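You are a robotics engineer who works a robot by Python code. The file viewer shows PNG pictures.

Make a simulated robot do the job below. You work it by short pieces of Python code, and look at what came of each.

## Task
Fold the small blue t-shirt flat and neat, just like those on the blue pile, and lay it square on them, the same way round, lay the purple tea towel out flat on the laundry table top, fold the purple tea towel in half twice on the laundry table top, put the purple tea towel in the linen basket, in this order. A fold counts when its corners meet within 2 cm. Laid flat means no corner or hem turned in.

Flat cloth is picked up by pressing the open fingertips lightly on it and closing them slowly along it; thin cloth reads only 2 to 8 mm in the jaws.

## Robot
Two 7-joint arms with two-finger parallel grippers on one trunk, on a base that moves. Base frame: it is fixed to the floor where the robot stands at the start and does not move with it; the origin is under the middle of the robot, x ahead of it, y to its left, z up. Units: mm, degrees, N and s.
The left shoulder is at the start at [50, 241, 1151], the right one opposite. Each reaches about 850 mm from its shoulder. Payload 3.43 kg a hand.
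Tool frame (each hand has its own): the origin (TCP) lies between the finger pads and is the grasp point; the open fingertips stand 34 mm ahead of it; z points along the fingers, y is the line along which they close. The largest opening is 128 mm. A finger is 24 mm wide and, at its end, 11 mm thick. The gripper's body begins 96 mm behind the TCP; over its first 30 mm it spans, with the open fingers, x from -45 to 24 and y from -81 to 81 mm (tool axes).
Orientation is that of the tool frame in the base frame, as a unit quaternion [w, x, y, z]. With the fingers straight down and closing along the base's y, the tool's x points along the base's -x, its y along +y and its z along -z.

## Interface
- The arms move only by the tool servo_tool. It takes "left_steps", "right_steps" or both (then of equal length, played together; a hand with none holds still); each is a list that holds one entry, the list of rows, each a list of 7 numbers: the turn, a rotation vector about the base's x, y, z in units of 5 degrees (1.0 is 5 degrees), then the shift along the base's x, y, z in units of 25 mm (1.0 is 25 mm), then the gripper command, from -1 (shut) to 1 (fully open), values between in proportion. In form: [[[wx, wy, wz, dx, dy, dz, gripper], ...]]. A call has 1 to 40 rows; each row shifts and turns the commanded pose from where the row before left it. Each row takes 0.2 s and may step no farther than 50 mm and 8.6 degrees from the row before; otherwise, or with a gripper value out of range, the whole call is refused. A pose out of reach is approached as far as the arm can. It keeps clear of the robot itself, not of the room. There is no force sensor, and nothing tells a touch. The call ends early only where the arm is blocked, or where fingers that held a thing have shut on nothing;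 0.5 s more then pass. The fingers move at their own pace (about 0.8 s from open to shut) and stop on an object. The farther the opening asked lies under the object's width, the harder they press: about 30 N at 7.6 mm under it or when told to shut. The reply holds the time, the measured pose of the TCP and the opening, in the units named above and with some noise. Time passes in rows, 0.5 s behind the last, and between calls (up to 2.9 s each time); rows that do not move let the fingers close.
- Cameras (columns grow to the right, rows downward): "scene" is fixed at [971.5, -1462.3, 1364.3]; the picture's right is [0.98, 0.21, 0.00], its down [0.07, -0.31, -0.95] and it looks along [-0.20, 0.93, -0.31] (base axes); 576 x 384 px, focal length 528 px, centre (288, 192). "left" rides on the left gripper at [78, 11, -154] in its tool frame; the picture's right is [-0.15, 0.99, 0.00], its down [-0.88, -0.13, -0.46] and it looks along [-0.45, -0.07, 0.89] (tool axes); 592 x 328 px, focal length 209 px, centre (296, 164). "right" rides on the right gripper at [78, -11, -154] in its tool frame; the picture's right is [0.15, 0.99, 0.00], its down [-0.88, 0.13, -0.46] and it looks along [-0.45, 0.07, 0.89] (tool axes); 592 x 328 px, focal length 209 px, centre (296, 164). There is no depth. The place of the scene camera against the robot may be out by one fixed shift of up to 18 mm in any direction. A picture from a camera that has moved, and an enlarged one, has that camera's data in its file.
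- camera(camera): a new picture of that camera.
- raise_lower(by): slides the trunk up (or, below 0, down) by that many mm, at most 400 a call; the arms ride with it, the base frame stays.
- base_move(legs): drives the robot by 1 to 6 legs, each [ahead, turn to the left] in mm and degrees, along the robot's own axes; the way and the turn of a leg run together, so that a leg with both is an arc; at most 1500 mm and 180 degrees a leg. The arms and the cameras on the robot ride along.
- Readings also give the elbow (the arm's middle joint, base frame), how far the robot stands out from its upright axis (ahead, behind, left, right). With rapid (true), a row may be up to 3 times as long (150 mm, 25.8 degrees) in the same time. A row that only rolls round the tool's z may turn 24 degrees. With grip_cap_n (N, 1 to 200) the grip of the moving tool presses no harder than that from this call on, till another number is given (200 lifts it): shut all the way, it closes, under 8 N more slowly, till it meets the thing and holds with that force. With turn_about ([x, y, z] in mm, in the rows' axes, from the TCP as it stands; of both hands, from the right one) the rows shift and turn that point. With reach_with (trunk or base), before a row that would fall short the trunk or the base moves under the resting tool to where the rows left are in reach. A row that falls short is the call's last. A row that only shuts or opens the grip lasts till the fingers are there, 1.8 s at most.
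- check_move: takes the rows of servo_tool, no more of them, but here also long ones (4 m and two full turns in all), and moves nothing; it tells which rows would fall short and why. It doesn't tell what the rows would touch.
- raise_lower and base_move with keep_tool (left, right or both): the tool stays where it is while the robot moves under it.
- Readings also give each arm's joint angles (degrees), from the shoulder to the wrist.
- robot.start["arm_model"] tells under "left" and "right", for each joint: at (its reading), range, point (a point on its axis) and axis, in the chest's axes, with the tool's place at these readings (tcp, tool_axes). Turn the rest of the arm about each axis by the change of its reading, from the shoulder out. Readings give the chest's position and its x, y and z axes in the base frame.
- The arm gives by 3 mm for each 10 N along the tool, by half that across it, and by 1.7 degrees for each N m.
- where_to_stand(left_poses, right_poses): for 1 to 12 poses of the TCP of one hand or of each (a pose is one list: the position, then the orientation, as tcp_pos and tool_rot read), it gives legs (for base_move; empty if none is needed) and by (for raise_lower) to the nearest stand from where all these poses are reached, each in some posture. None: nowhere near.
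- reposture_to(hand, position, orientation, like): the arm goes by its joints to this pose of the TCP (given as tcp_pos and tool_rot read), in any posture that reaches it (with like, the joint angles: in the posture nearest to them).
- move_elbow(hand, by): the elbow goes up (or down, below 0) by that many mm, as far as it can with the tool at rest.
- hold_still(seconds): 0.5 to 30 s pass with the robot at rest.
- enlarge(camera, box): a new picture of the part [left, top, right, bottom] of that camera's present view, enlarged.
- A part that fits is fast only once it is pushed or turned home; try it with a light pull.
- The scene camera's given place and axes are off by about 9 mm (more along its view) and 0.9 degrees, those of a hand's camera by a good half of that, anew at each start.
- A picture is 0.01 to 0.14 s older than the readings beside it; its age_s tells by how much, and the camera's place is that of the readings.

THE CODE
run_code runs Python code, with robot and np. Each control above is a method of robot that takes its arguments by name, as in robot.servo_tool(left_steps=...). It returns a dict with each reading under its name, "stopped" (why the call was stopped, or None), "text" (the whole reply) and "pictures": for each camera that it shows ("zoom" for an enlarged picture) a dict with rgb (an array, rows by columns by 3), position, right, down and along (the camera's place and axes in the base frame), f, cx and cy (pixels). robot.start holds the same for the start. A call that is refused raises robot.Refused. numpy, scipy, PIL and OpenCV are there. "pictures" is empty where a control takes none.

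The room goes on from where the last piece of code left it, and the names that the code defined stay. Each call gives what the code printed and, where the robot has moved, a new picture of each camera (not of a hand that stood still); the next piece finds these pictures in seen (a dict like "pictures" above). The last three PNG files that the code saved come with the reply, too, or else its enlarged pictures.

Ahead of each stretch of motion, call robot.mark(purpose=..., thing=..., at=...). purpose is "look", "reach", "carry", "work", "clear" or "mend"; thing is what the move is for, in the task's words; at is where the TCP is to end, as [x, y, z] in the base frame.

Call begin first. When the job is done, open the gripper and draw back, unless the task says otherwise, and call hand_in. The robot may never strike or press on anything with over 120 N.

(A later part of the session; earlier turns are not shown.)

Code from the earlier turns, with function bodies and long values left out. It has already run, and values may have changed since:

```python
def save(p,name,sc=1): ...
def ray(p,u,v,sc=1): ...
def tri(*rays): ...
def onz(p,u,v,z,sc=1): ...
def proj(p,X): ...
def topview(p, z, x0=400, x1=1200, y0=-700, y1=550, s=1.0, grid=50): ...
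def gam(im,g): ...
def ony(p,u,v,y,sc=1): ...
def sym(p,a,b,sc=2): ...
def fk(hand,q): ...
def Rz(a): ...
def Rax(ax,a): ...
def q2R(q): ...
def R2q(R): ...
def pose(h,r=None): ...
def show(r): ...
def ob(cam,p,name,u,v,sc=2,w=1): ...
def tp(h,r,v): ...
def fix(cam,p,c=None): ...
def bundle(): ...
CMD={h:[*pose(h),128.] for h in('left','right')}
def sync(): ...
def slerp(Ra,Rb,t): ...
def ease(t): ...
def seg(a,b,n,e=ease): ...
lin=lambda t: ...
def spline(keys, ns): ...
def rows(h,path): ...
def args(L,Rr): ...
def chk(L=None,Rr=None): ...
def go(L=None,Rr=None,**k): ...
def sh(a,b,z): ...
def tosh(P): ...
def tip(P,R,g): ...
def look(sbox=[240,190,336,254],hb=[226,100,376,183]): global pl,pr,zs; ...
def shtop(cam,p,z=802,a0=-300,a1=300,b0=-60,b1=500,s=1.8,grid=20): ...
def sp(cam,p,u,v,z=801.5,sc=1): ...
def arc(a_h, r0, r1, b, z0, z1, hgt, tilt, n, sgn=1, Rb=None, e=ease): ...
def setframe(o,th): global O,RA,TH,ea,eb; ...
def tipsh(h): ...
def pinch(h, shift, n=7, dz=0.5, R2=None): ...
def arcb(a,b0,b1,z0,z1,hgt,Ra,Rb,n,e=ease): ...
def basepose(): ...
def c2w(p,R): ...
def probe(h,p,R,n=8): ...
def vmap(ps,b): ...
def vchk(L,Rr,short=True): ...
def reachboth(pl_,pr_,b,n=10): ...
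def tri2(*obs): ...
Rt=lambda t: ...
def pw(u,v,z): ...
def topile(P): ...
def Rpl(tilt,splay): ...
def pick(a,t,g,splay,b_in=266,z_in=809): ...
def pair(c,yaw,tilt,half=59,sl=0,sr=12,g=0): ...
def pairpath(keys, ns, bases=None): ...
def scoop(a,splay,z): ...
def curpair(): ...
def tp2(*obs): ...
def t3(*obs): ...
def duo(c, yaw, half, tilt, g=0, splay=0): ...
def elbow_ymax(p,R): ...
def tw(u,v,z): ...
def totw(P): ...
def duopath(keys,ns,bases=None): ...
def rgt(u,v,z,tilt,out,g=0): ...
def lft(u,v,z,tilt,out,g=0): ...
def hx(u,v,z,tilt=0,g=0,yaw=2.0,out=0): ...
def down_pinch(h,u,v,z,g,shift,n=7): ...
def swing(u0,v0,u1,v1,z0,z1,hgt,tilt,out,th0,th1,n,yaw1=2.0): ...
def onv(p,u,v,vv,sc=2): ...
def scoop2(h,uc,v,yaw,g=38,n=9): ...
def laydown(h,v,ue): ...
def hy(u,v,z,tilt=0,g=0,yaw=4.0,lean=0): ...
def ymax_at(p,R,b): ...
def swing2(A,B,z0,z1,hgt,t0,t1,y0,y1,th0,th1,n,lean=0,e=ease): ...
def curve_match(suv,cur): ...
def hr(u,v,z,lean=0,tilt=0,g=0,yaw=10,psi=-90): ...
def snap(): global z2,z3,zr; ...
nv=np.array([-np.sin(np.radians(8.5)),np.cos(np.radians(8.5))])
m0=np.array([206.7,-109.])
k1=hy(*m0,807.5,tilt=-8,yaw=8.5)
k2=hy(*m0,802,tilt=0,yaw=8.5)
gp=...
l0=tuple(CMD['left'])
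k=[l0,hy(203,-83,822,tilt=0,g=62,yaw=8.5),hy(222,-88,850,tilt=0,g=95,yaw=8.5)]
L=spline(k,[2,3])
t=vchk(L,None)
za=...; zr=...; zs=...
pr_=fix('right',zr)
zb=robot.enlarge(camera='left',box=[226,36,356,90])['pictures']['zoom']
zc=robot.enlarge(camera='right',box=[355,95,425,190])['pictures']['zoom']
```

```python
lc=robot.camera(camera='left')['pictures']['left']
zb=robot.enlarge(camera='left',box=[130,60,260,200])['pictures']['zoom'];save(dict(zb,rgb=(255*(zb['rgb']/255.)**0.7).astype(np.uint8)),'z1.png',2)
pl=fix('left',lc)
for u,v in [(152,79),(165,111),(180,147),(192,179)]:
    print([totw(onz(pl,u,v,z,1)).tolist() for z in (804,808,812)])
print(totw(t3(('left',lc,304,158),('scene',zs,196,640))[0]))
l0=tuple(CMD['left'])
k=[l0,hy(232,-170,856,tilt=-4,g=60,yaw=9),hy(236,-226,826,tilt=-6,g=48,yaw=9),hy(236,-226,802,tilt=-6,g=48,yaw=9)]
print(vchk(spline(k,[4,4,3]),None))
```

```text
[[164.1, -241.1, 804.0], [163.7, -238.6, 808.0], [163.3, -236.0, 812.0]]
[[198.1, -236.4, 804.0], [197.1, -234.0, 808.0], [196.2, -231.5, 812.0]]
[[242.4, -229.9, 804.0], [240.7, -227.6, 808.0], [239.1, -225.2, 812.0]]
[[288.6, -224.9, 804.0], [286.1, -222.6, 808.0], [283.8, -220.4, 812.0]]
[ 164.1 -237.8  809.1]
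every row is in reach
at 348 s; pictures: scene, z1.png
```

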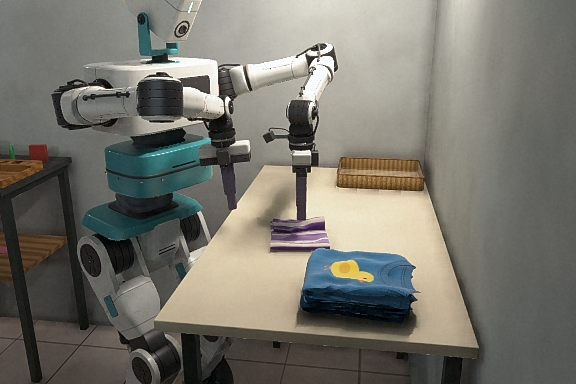

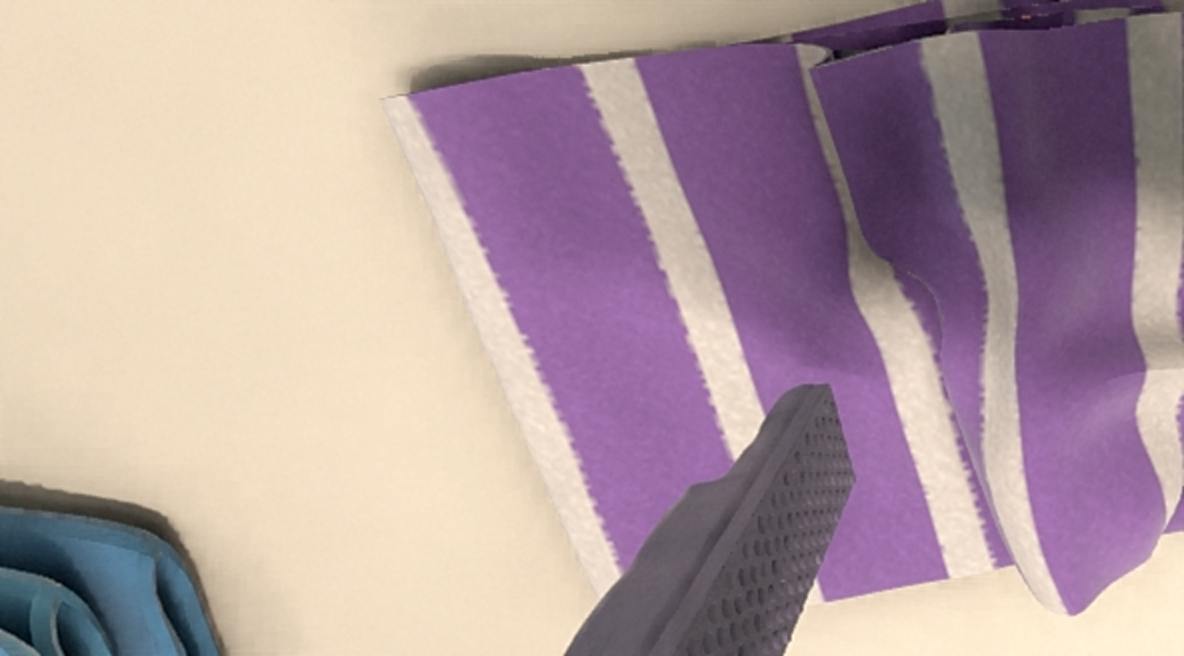

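```python
l0=tuple(CMD['left'])
nv=np.array([-np.sin(np.radians(8)),np.cos(np.radians(8))])
m0=np.array([236,-227.5])+nv*15
k=[l0,hy(230,-165,858,tilt=-3,g=62,yaw=8),hy(*m0,828,tilt=-4,g=47,yaw=8),hy(*m0,800.5,tilt=-4,g=47,yaw=8)]
L=spline(k,[4,3,4])
gp=47
for g in (42,37,32,27,22,17,12,6,0,0):
    ge=max(0.3*g+0.7*gp,6);gp=g
    m=m0+nv*(47-ge)/41*10.5
    L.append(hy(*m,800.8,tilt=-4-4*(47-ge)/41,g=g,yaw=8))
t=vchk(L,None);print(t)
if 'every row' in t:
    robot.mark(purpose='mend',thing='purple tea towel',at=L[-1][0].round().tolist())
    r=go(L,None)
    za=robot.enlarge(camera='left',box=[256,50,456,161])['pictures']['zoom'];save(dict(za,rgb=(255*(za['rgb']/255.)**0.65).astype(np.uint8)),'z1.png',2)
    zs=robot.enlarge(camera='scene',box=[255,198,345,258])['pictures']['zoom'];save(zs,'z3.png',2)
```

```text
every row is in reach
stopped: None clock 352.7 base [283.1, -113.8, -25.7] chest [282.8, -113.5, 1150.6]
left [ 741.8 -267.3  837. ] z [-0.02  0.14 -0.99] y [-0.2   0.97  0.14] gap 7.4 q [98, 9, -117, 77, 105, -75, 100] elb [723.0, -21.0, 1182.0]
right [ 540.6 -184.6  895.4] z [ 0.1   0.02 -0.99] y [0.97 0.2  0.1 ] gap 0.0 q [99, 3, -100, 121, -93, 76, -9] elb [503.0, -483.0, 1195.0]
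 err left [ 0.5 -0.8  2.5] [-0.  -0.3  0.1]
at 353 s; pictures: scene, left, z1.png, z3.png
```

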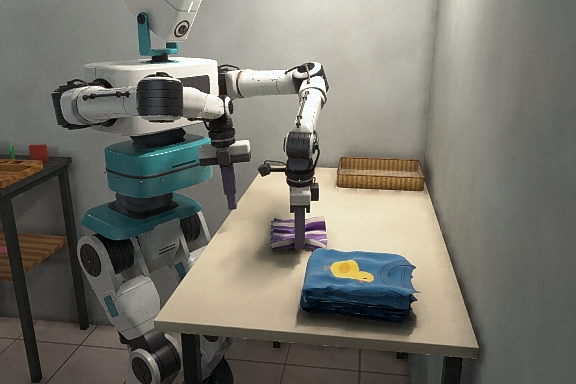

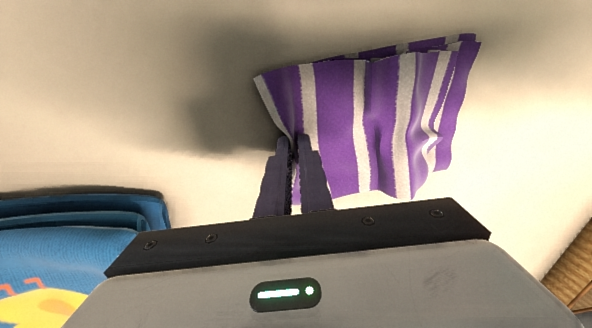

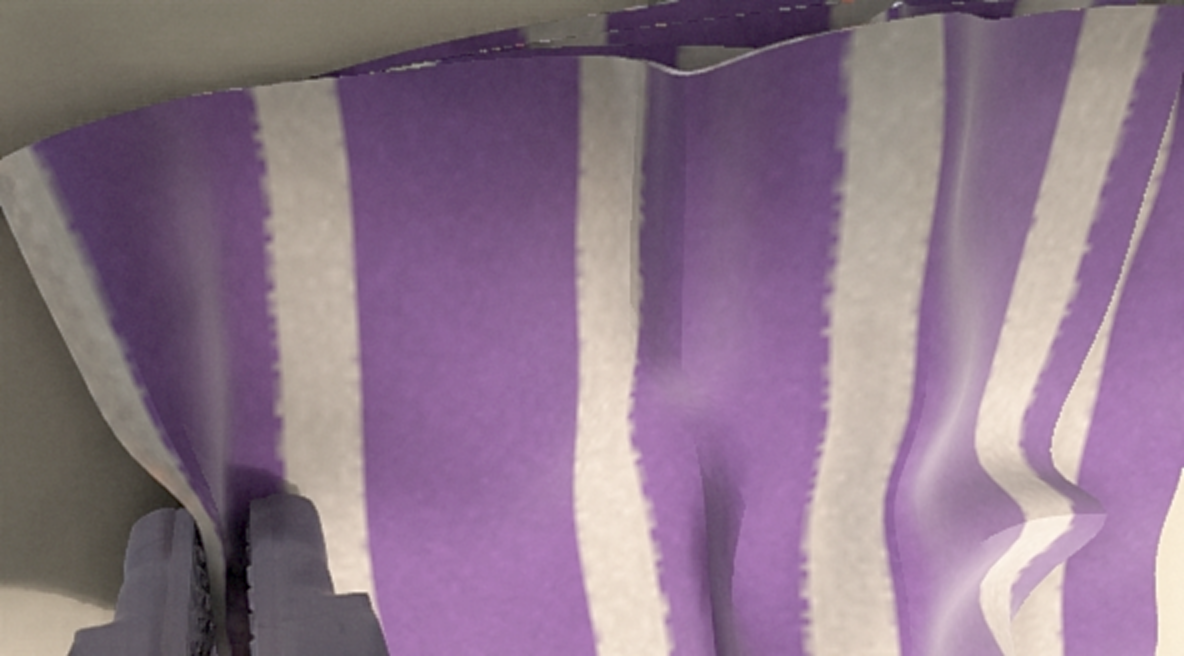

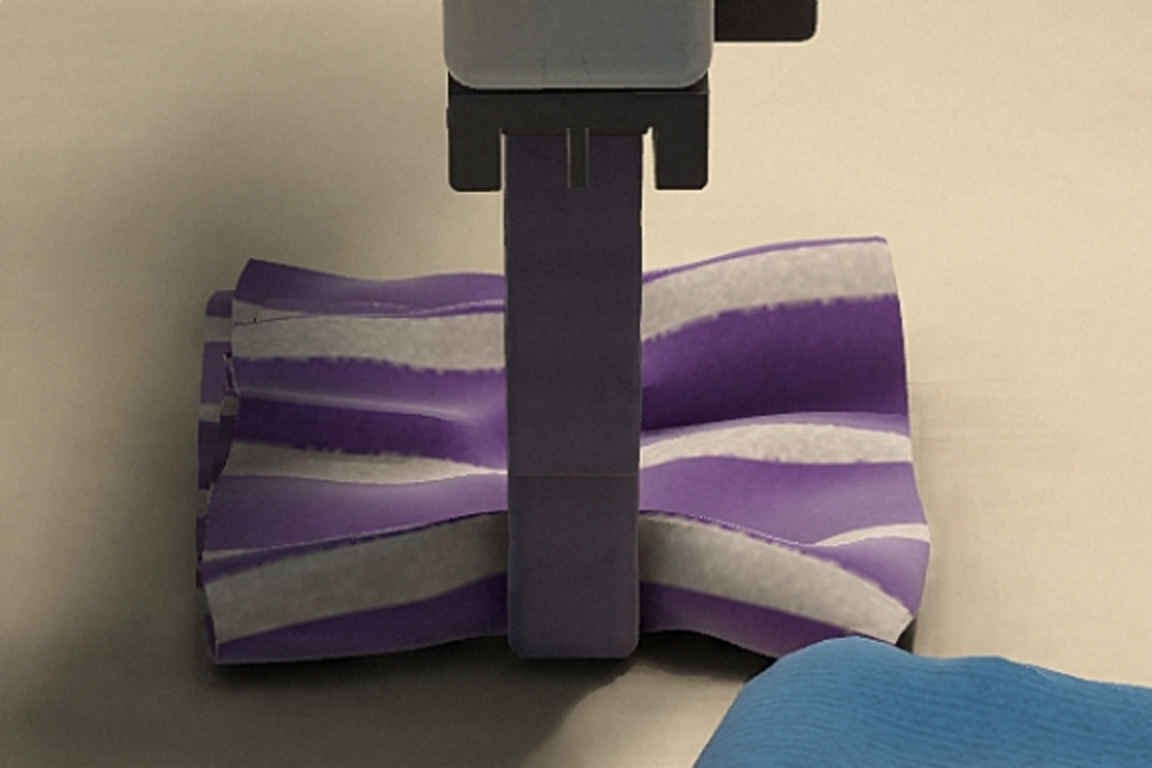

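```python
l0=tuple(CMD['left'])
k=[l0,hy(230,-185,880,tilt=-5,yaw=8),hy(222,-130,965,tilt=0,yaw=8),hy(217,-95,1022,tilt=0,yaw=8)]
L=spline(k,[4,4,4])
t=vchk(L,None);print(t)
if 'every row' in t:
    robot.mark(purpose='mend',thing='purple tea towel',at=L[-1][0].round().tolist())
    r=go(L,None)
    za=robot.enlarge(camera='left',box=[226,60,366,160])['pictures']['zoom'];save(dict(za,rgb=(255*(za['rgb']/255.)**0.65).astype(np.uint8)),'z1.png',2)
    zr=robot.camera(camera='right')['pictures']['right'];save(dict(zr,rgb=(255*(zr['rgb']/255.)**0.7).astype(np.uint8)),'z2.png',2)
    zs=robot.enlarge(camera='scene',box=[235,150,355,240])['pictures']['zoom'];save(zs,'z3.png',2)
```

```text
every row is in reach
stopped: None clock 355.5 base [283.0, -113.8, -25.7] chest [283.1, -113.5, 1150.4]
left [ 717.9 -155.8 1056.3] z [ 0.  0. -1.] y [-0.2   0.98  0.  ] gap 3.1 q [124, 37, -105, 106, 117, -89, 102] elb [703.0, 144.0, 1290.1]
right [ 540.8 -184.6  895.4] z [ 0.1   0.02 -0.99] y [0.97 0.2  0.1 ] gap 0.0 q [99, 3, -100, 121, -93, 76, -9] elb [503.0, -483.0, 1195.0]
 err left [-0.1 -0.   0.3] [ 0.3 -0.2 -0.1]
at 357 s; pictures: scene, left, z1.png, z2.png, z3.png
```

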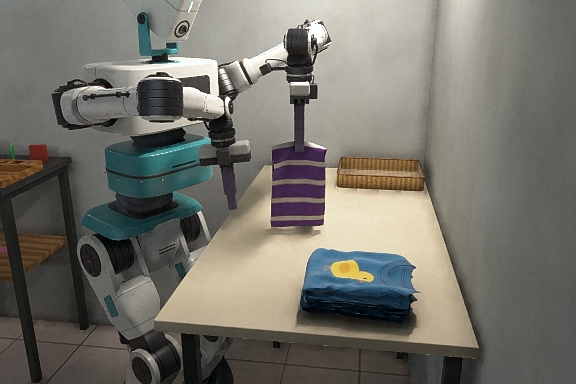

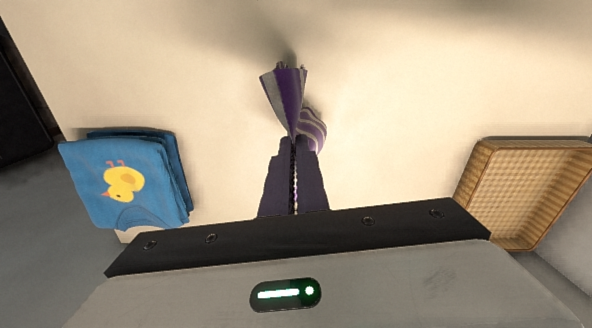

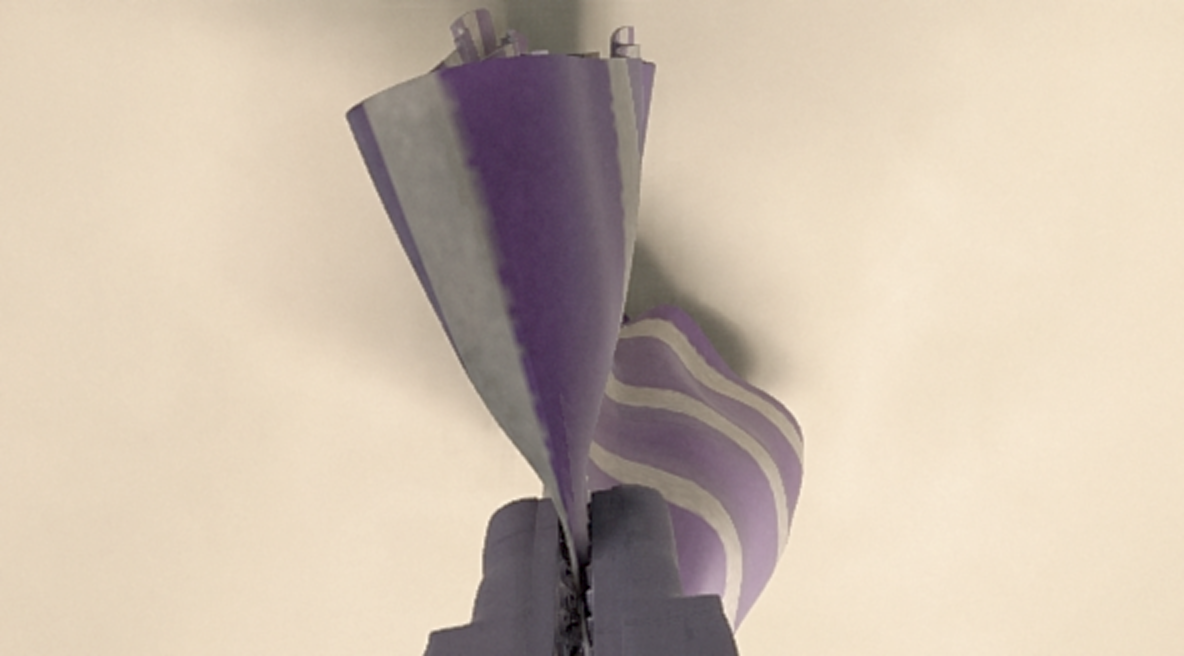

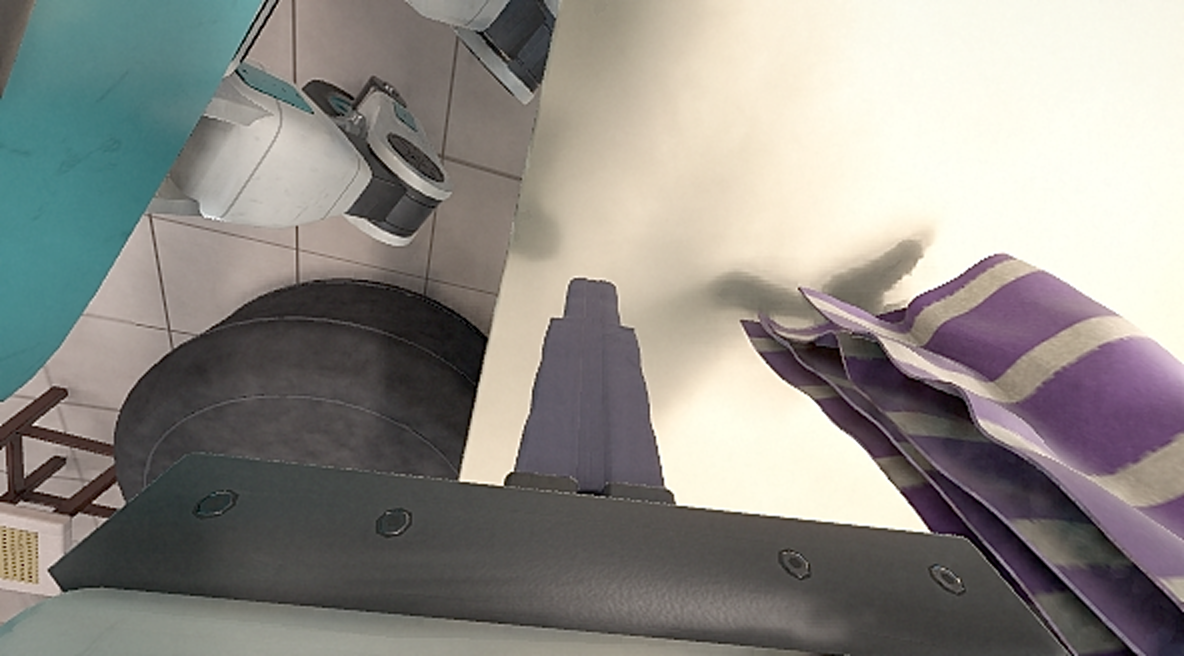

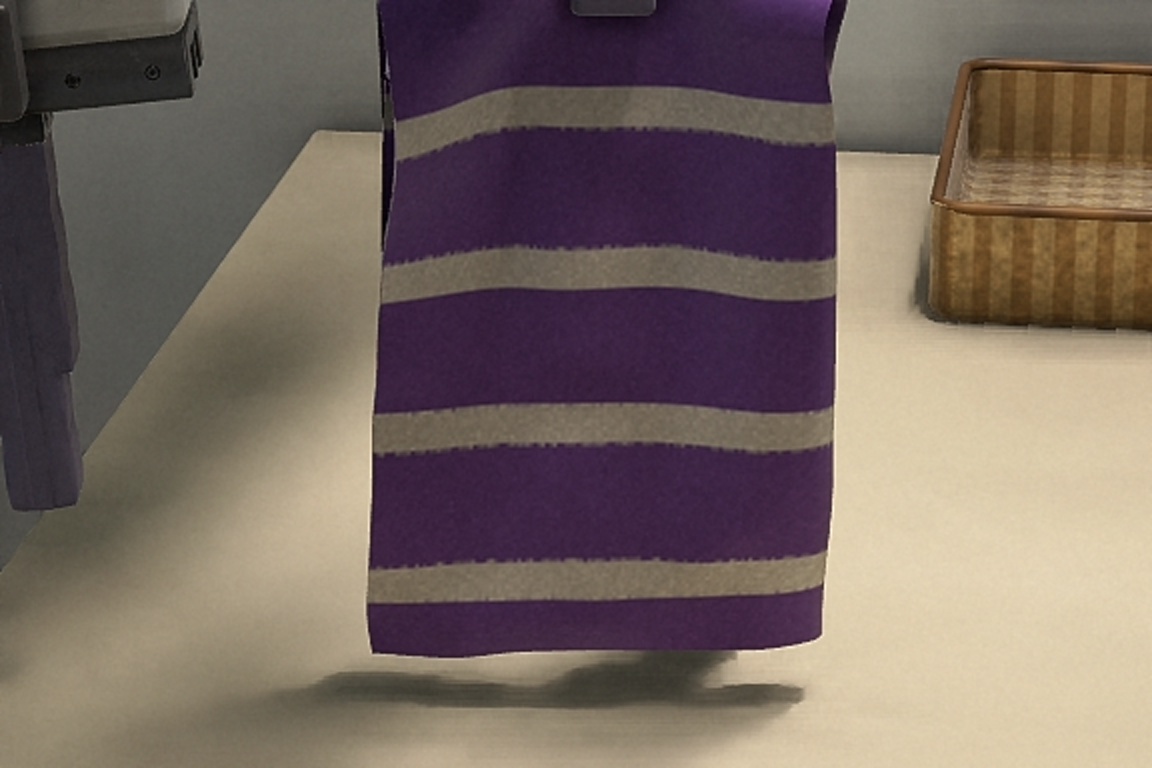

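```python
zr=robot.enlarge(camera='right',box=[360,110,540,220])['pictures']['zoom'];save(dict(zr,rgb=(255*(zr['rgb']/255.)**0.7).astype(np.uint8)),'z1.png',2)
zb=robot.enlarge(camera='left',box=[256,52,336,124])['pictures']['zoom'];save(dict(zb,rgb=(255*(zb['rgb']/255.)**0.65).astype(np.uint8)),'z2.png',2)
zs2=robot.enlarge(camera='scene',box=[245,135,355,245])['pictures']['zoom'];save(dict(zs2,rgb=(255*(zs2['rgb']/255.)**0.7).astype(np.uint8)),'z3.png',2)
print(zr['rgb'].shape,zb['rgb'].shape)
```

```text
(328, 592, 3) (328, 592, 3)
at 357 s; pictures: z1.png, z2.png, z3.png
```

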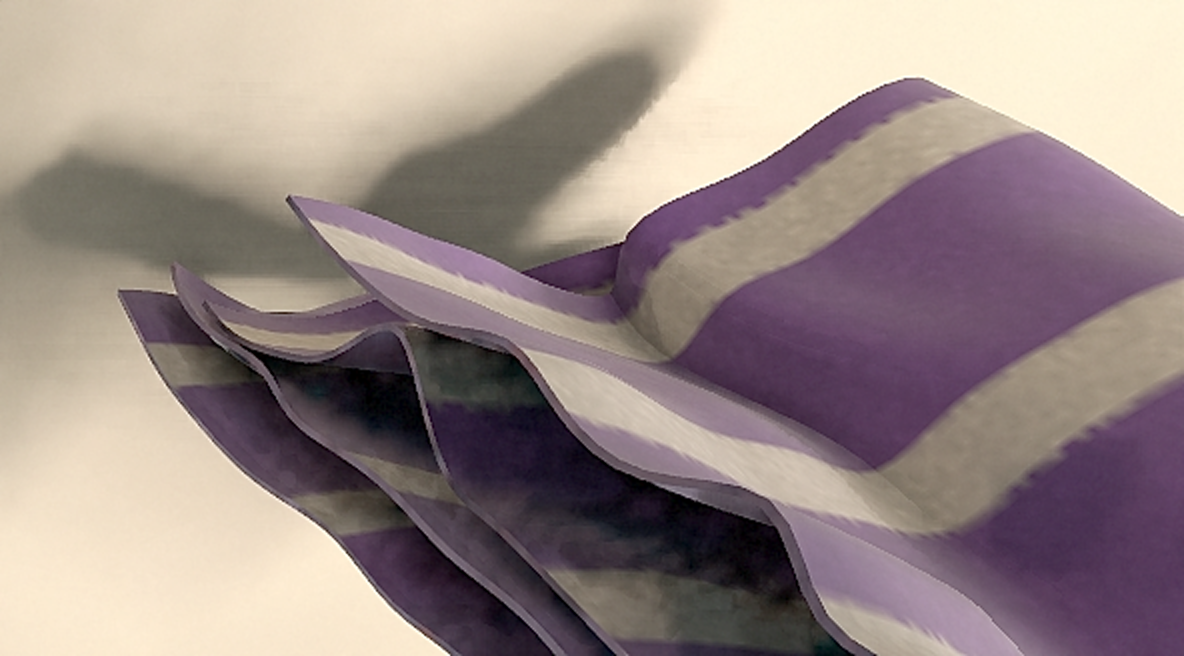

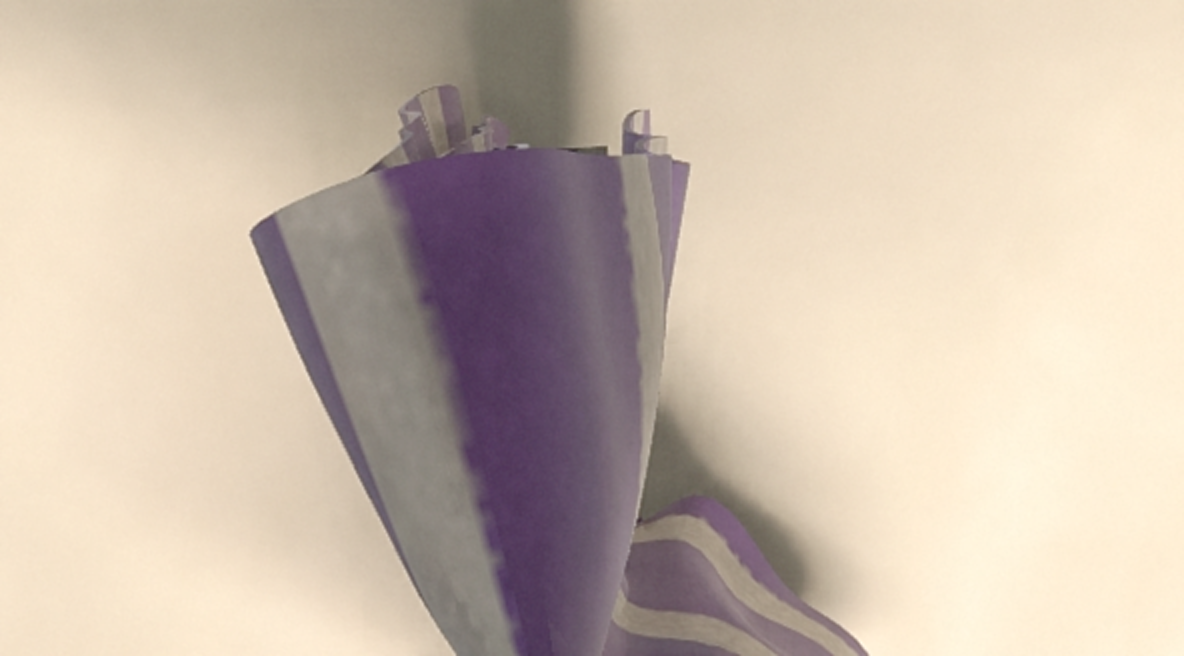

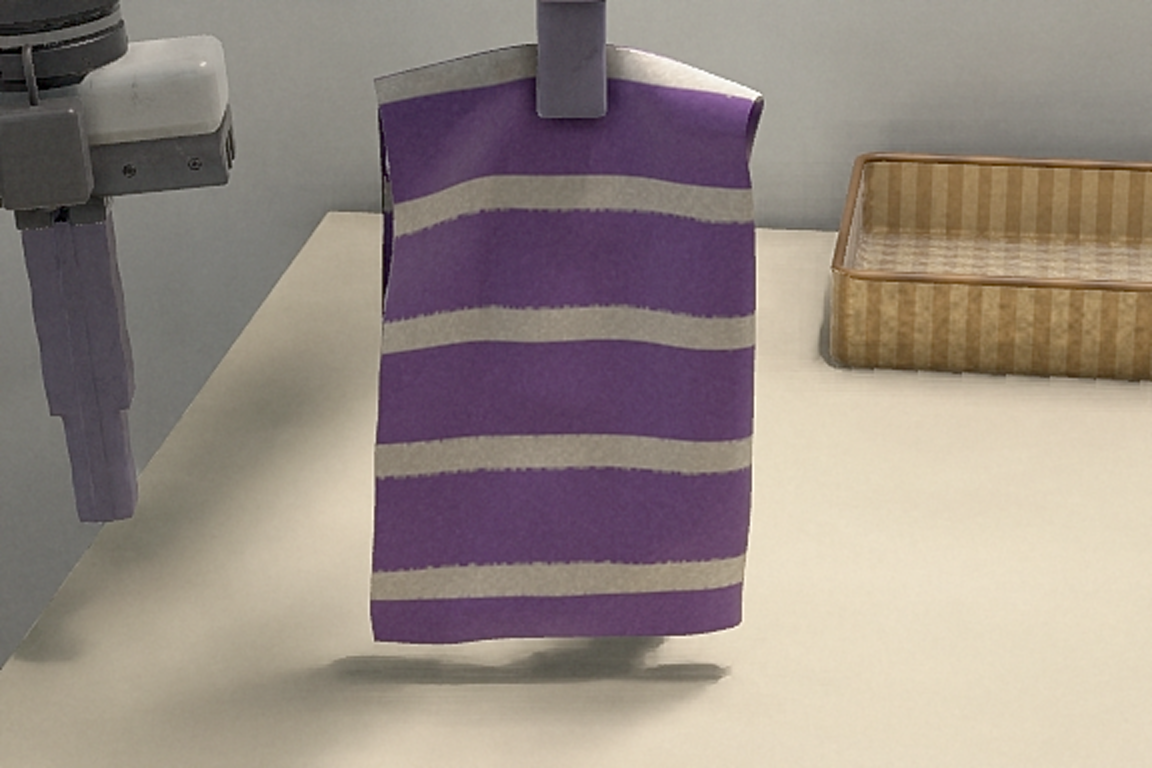

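```python
print('L1',totw(t3(('right',zr,118,291),('scene',zs2,375,641))[0]),totw(t3(('right',zr,118,291),('left',zb,457,86))[0]))
P,e=t3(('right',zr,289,196),('left',zb,649,110));print('L4',totw(P),e)
P,e=t3(('right',zr,915,78),('left',zb,700,495));print('top tube',totw(P),e)
pr_=fix('right',zr)
for nm,u,v in [('L2',175,262),('L3',204,303),('L3 pleat',403,332),('L4',289,196)]:
    print(nm,[totw(onz(pr_,u,v,z,2)).tolist() for z in (820,825,830,835,840,860)])
print('bottom tube',[totw(onz(fix('scene',zs2),741,625,z,2)).tolist() for z in (820,825,830)])
```

```text
L1 [ 145.3 -118.9  815.8] [ 142.7 -117.2  819.6]
L4 [145.9 -82.3 848.7] [0.6, 0.6]
top tube [207.6 -54.  876.6] [18.8, 18.8]
L2 [[151.0, -108.5, 820.0], [147.6, -106.9, 825.0], [144.2, -105.3, 830.0], [140.8, -103.8, 835.0], [137.5, -102.2, 840.0], [123.9, -96.0, 860.0]]
L3 [[161.7, -115.6, 820.0], [158.0, -113.8, 825.0], [154.4, -112.1, 830.0], [150.8, -110.4, 835.0], [147.1, -108.6, 840.0], [132.5, -101.7, 860.0]]
L3 pleat [[208.8, -111.2, 820.0], [204.1, -109.6, 825.0], [199.4, -107.9, 830.0], [194.6, -106.3, 835.0], [189.8, -104.7, 840.0], [171.0, -98.1, 860.0]]
L4 [[167.3, -89.5, 820.0], [163.5, -88.3, 825.0], [159.7, -87.2, 830.0], [156.0, -86.0, 835.0], [152.2, -84.9, 840.0], [137.1, -80.3, 860.0]]
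bottom tube [[283.5, -92.1, 820.0], [284.5, -104.5, 825.0], [285.4, -116.9, 830.0]]
at 357 s; pictures: none, as the robot has not moved
```

```python
l0=tuple(CMD['left'])
k=[l0,hy(206,-12,1020,tilt=0,yaw=8),hy(207.5,-24,1003,tilt=0,yaw=8),hy(213,-62,975,tilt=-4,yaw=8),hy(223,-135,910,tilt=-10,yaw=8),hy(231,-192,850,tilt=-17,yaw=8),hy(234.5,-217,816,tilt=-22,yaw=8)]
L=spline(k,[5,2,3,4,4,4])
t=vchk(L,None);print(t)
if 'every row' in t:
    robot.mark(purpose='mend',thing='purple tea towel',at=L[-1][0].round().tolist())
    r=go(L,None)
    za=robot.enlarge(camera='left',box=[266,30,466,190])['pictures']['zoom'];save(dict(za,rgb=(255*(za['rgb']/255.)**0.65).astype(np.uint8)),'z1.png',2)
    zr=robot.enlarge(camera='right',box=[325,80,505,210])['pictures']['zoom'];save(dict(zr,rgb=(255*(zr['rgb']/255.)**0.7).astype(np.uint8)),'z2.png',2)
    zs=robot.enlarge(camera='scene',box=[255,198,345,258])['pictures']['zoom'];save(zs,'z3.png',2)
```

```text
every row is in reach
stopped: None clock 362.3 base [283.0, -113.8, -25.7] chest [283.0, -113.5, 1150.5]
left [ 746.5 -288.7  848.2] z [-0.08  0.37 -0.93] y [-0.19  0.91  0.38] gap 3.1 q [92, -7, -117, 48, 110, -94, 89] elb [683.0, -100.0, 1154.0]
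right [ 540.8 -184.6  895.4] z [ 0.1   0.02 -0.99] y [0.97 0.2  0.1 ] gap 0.0 q [99, 3, -100, 121, -93, 76, -9] elb [503.0, -483.0, 1195.0]
 err left [0.6 0.2 0.7] [ 0.3 -0.  -0. ]
at 362 s; pictures: scene, left, z1.png, z2.png, z3.png
```

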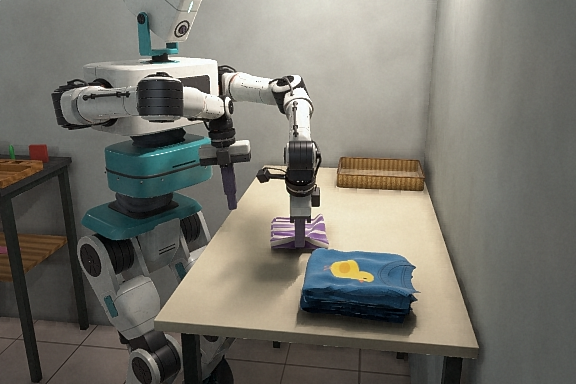

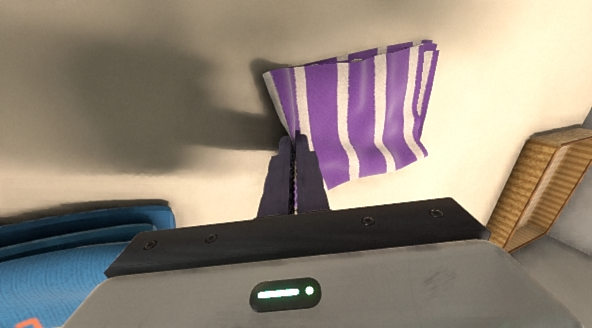

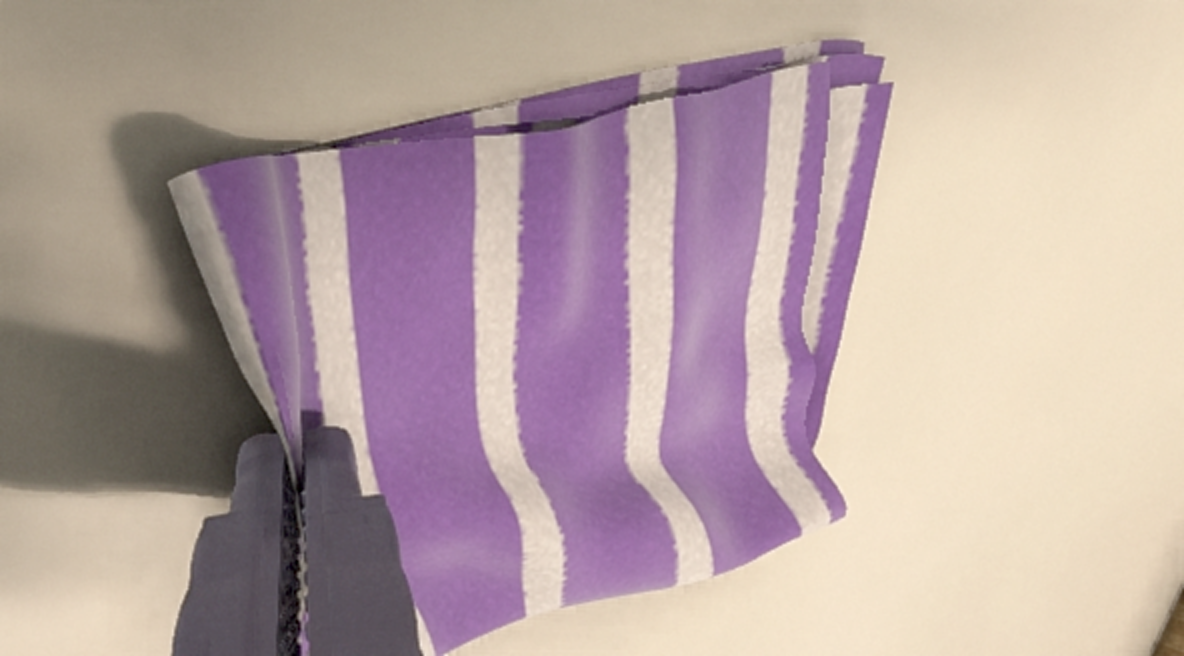

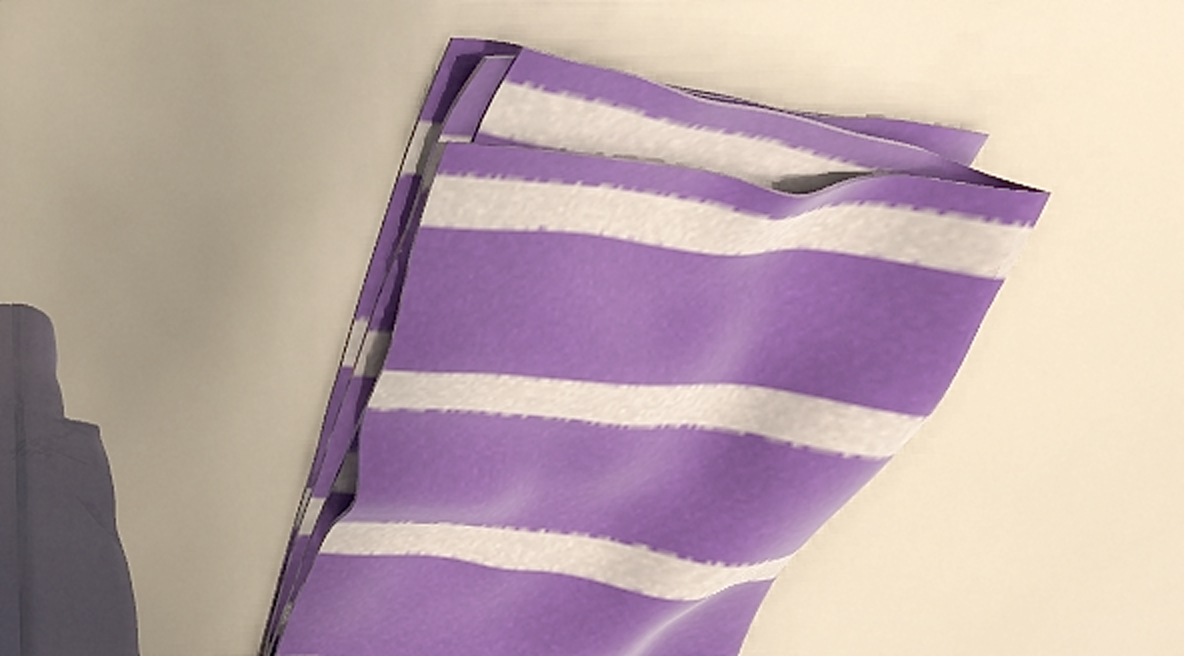

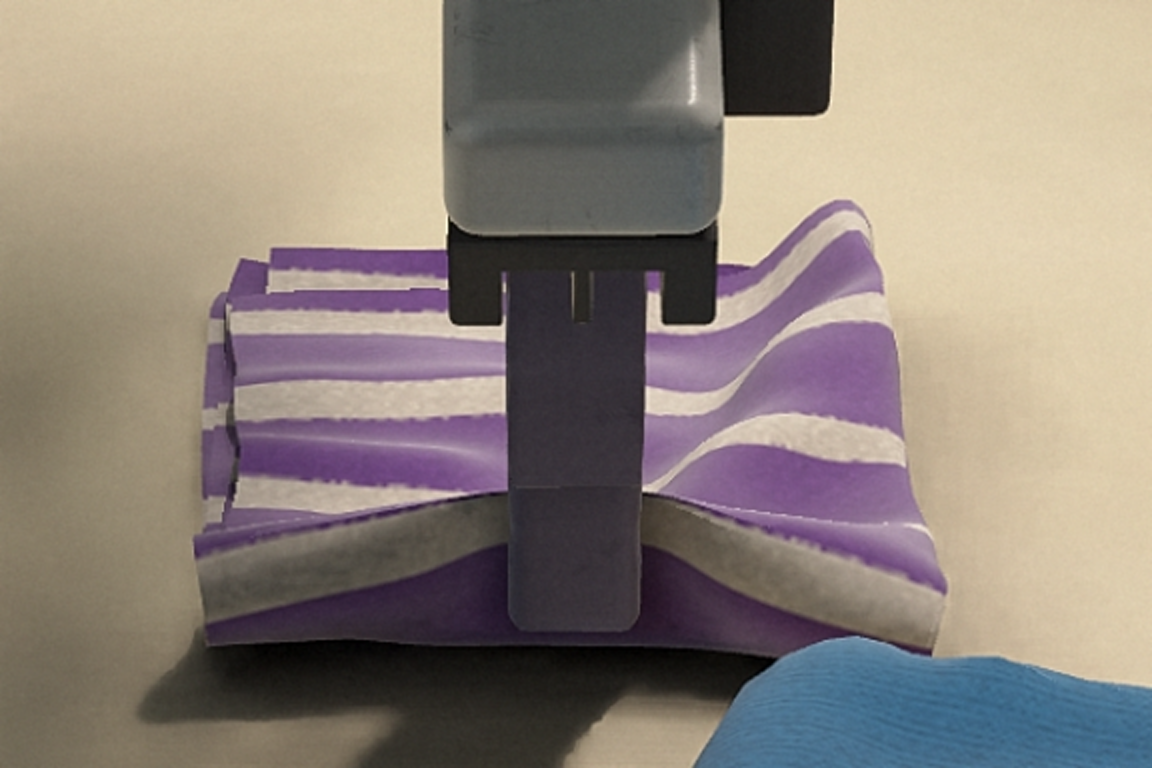

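```python
for nm,a,b in [('L1',(862,42),(451,38)),('L2',(885,58),(485,57)),('L3',(893,83),(522,47)),('L4',(829,62),(443,142)),('top tube',(846,513),(1050,193))]:
    P,e=t3(('left',za,*a),('right',zr,*b));print(nm,totw(P),e)
print('bottom tube',totw(onz(fix('right',zr),988,134,803,2)))
```

```text
L1 [132.9 -36.7 801.3] [0.6, 0.6]
L2 [137.6 -38.1 810.4] [0.9, 0.9]
L3 [143.8 -34.  811.6] [0.8, 0.8]
L4 [138.8 -57.3 808.4] [1.2, 1.2]
top tube [269.8 -28.7 828. ] [0.1, 0.1]
bottom tube [273.9 -19.7 803. ]
at 362 s; pictures: none, as the robot has not moved
```

```python
l0=tuple(CMD['left'])
k=[l0,hy(235,-221,818,tilt=-22,g=10,yaw=8),hy(236,-229,821,tilt=-21,g=32,yaw=8),hy(238,-222,850,tilt=-14,g=42,yaw=8),hy(250,-120,866,tilt=-3,g=48,yaw=8),hy(258,-70,850,tilt=0,g=48,yaw=8)]
L=spline(k,[2,3,3,4,3])
t=vchk(L,None);print(t)
if 'every row' in t:
    robot.mark(purpose='mend',thing='purple tea towel',at=L[-1][0].round().tolist())
    r=go(L,None)
    za=robot.enlarge(camera='left',box=[116,0,386,180])['pictures']['zoom'];save(dict(za,rgb=(255*(za['rgb']/255.)**0.65).astype(np.uint8)),'z1.png',2)
    zr=robot.enlarge(camera='right',box=[315,80,515,235])['pictures']['zoom'];save(dict(zr,rgb=(255*(zr['rgb']/255.)**0.7).astype(np.uint8)),'z2.png',2)
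    zs=robot.enlarge(camera='scene',box=[255,198,345,258])['pictures']['zoom'];save(zs,'z3.png',2)
```

```text
every row is in reach
stopped: None clock 365.7 base [283.1, -113.8, -25.7] chest [283.0, -113.6, 1149.4]
left [ 757.4 -128.2  884.5] z [ 0.01  0.   -1.  ] y [-0.2   0.98 -0.  ] gap 48.4 q [108, 42, -118, 109, 98, -71, 100] elb [727.0, 155.0, 1217.0]
right [ 540.8 -184.7  895.4] z [ 0.1   0.02 -0.99] y [0.97 0.2  0.1 ] gap 0.0 q [99, 3, -100, 121, -93, 76, -9] elb [502.0, -483.0, 1194.0]
 err left [0.1 0.  0.5] [ 0.  -0.3  0. ]
at 366 s; pictures: scene, left, z1.png, z2.png, z3.png
```

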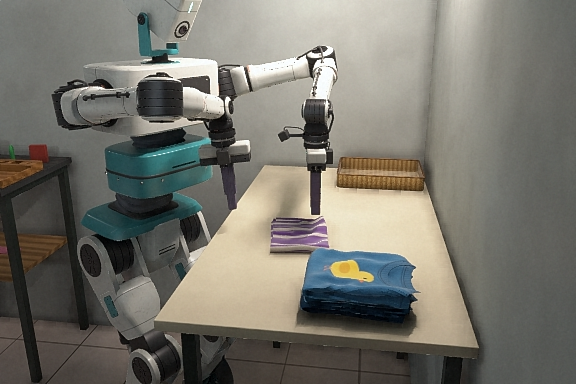

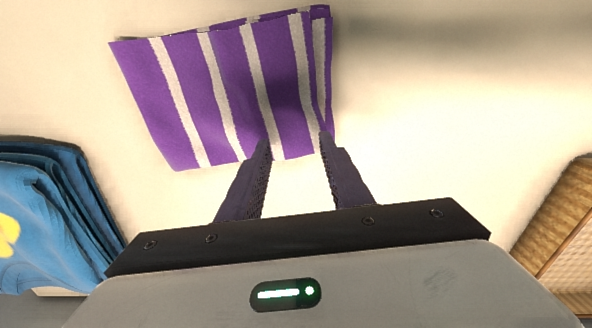

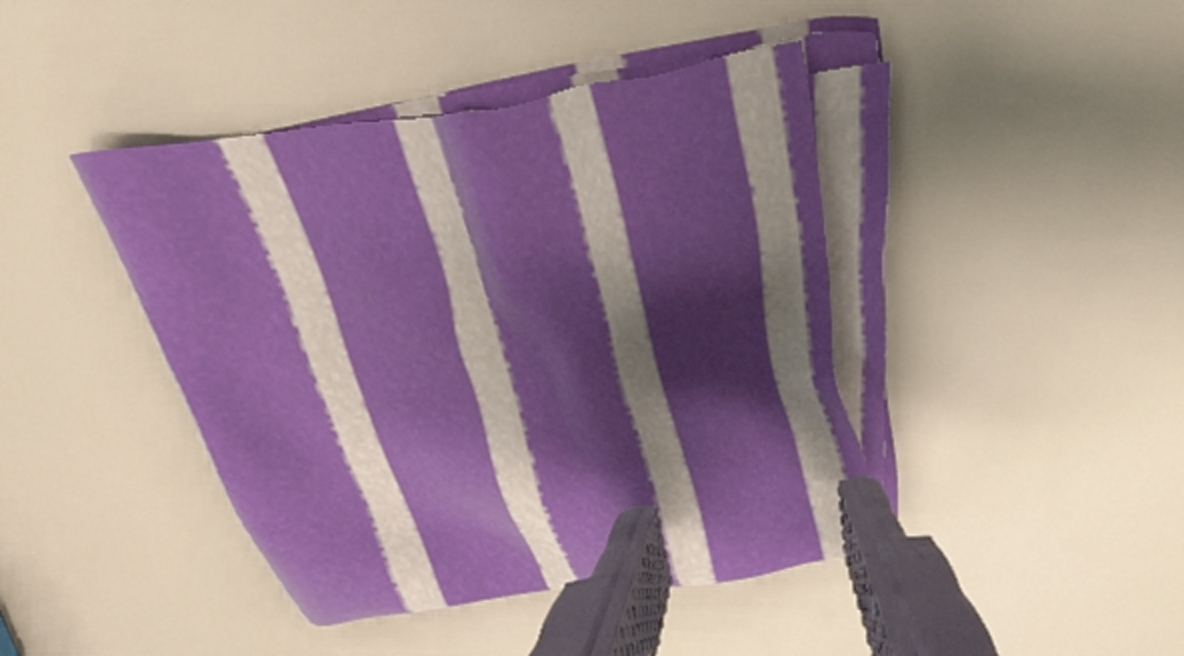

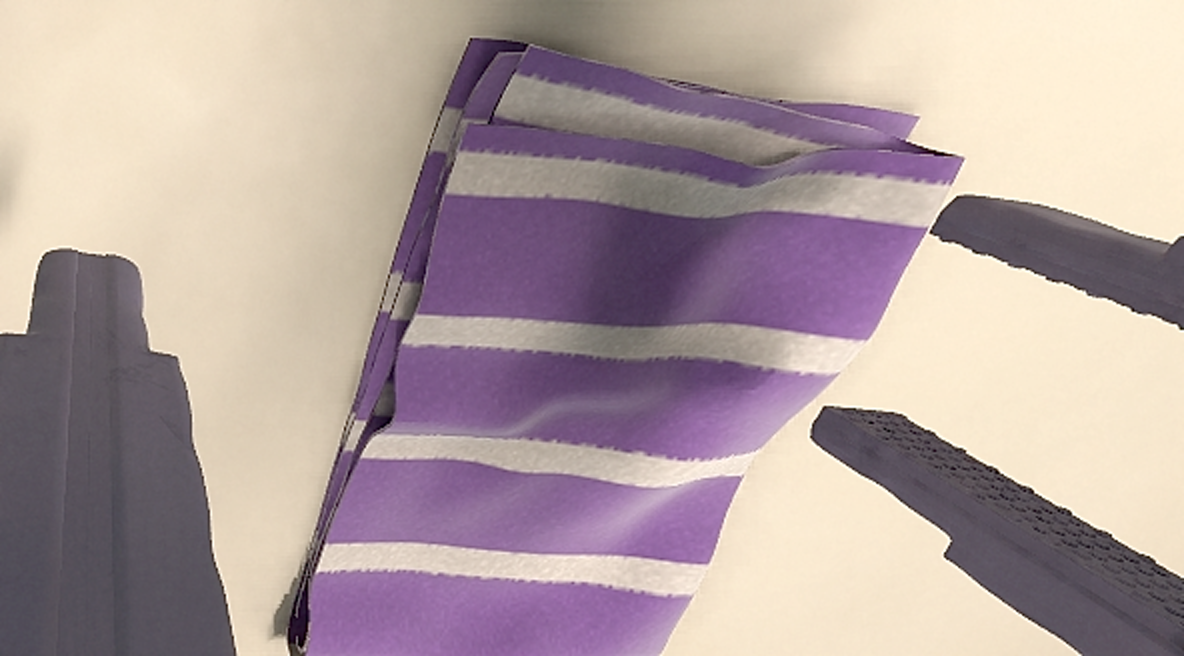

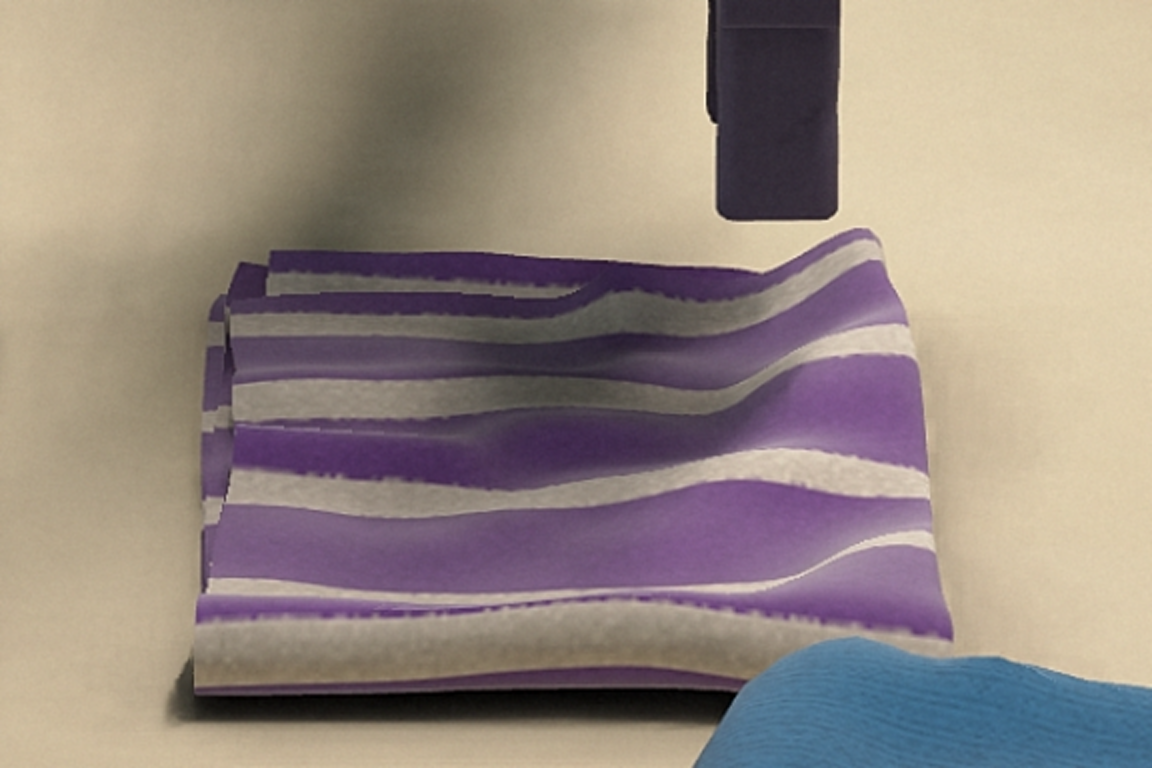

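```python
l0=tuple(CMD['left'])
k=[l0,hy(200,-84,838,g=15,yaw=8),hy(166,-88,818,g=0,yaw=8),hy(166,-88,802.8,g=0,yaw=8)]
L=spline(k,[3,3,3])+seg(k[-1],hy(164,-67,802.8,g=0,yaw=8),6)
t=vchk(L,None);print(t)
if 'every row' in t:
    robot.mark(purpose='mend',thing='purple tea towel',at=L[-1][0].round().tolist())
    r=go(L,None)
    za=robot.enlarge(camera='left',box=[196,90,376,200])['pictures']['zoom'];save(dict(za,rgb=(255*(za['rgb']/255.)**0.65).astype(np.uint8)),'z1.png',2)
    zr=robot.enlarge(camera='right',box=[315,80,515,235])['pictures']['zoom'];save(dict(zr,rgb=(255*(zr['rgb']/255.)**0.7).astype(np.uint8)),'z2.png',2)
    zs=robot.enlarge(camera='scene',box=[255,198,345,258])['pictures']['zoom'];save(zs,'z3.png',2)
```

```text
every row is in reach
stopped: None clock 369.0 base [283.1, -113.8, -25.7] chest [283.0, -113.5, 1150.0]
left [ 664.4 -133.4  839.2] z [-0.07  0.01 -1.  ] y [-0.22  0.97  0.03] gap 0.0 q [104, 37, -122, 120, 93, -64, 117] elb [734.0, 131.0, 1203.0]
right [ 536.1 -182.9  894.1] z [ 0.13  0.01 -0.99] y [0.97 0.22 0.13] gap 0.0 q [100, 2, -100, 123, -95, 76, -7] elb [505.0, -477.0, 1198.0]
 err left [ 1.1 -2.1  2.4] [0.6 3.9 1.2]
at 369 s; pictures: scene, right, left, z1.png, z2.png, z3.png
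```

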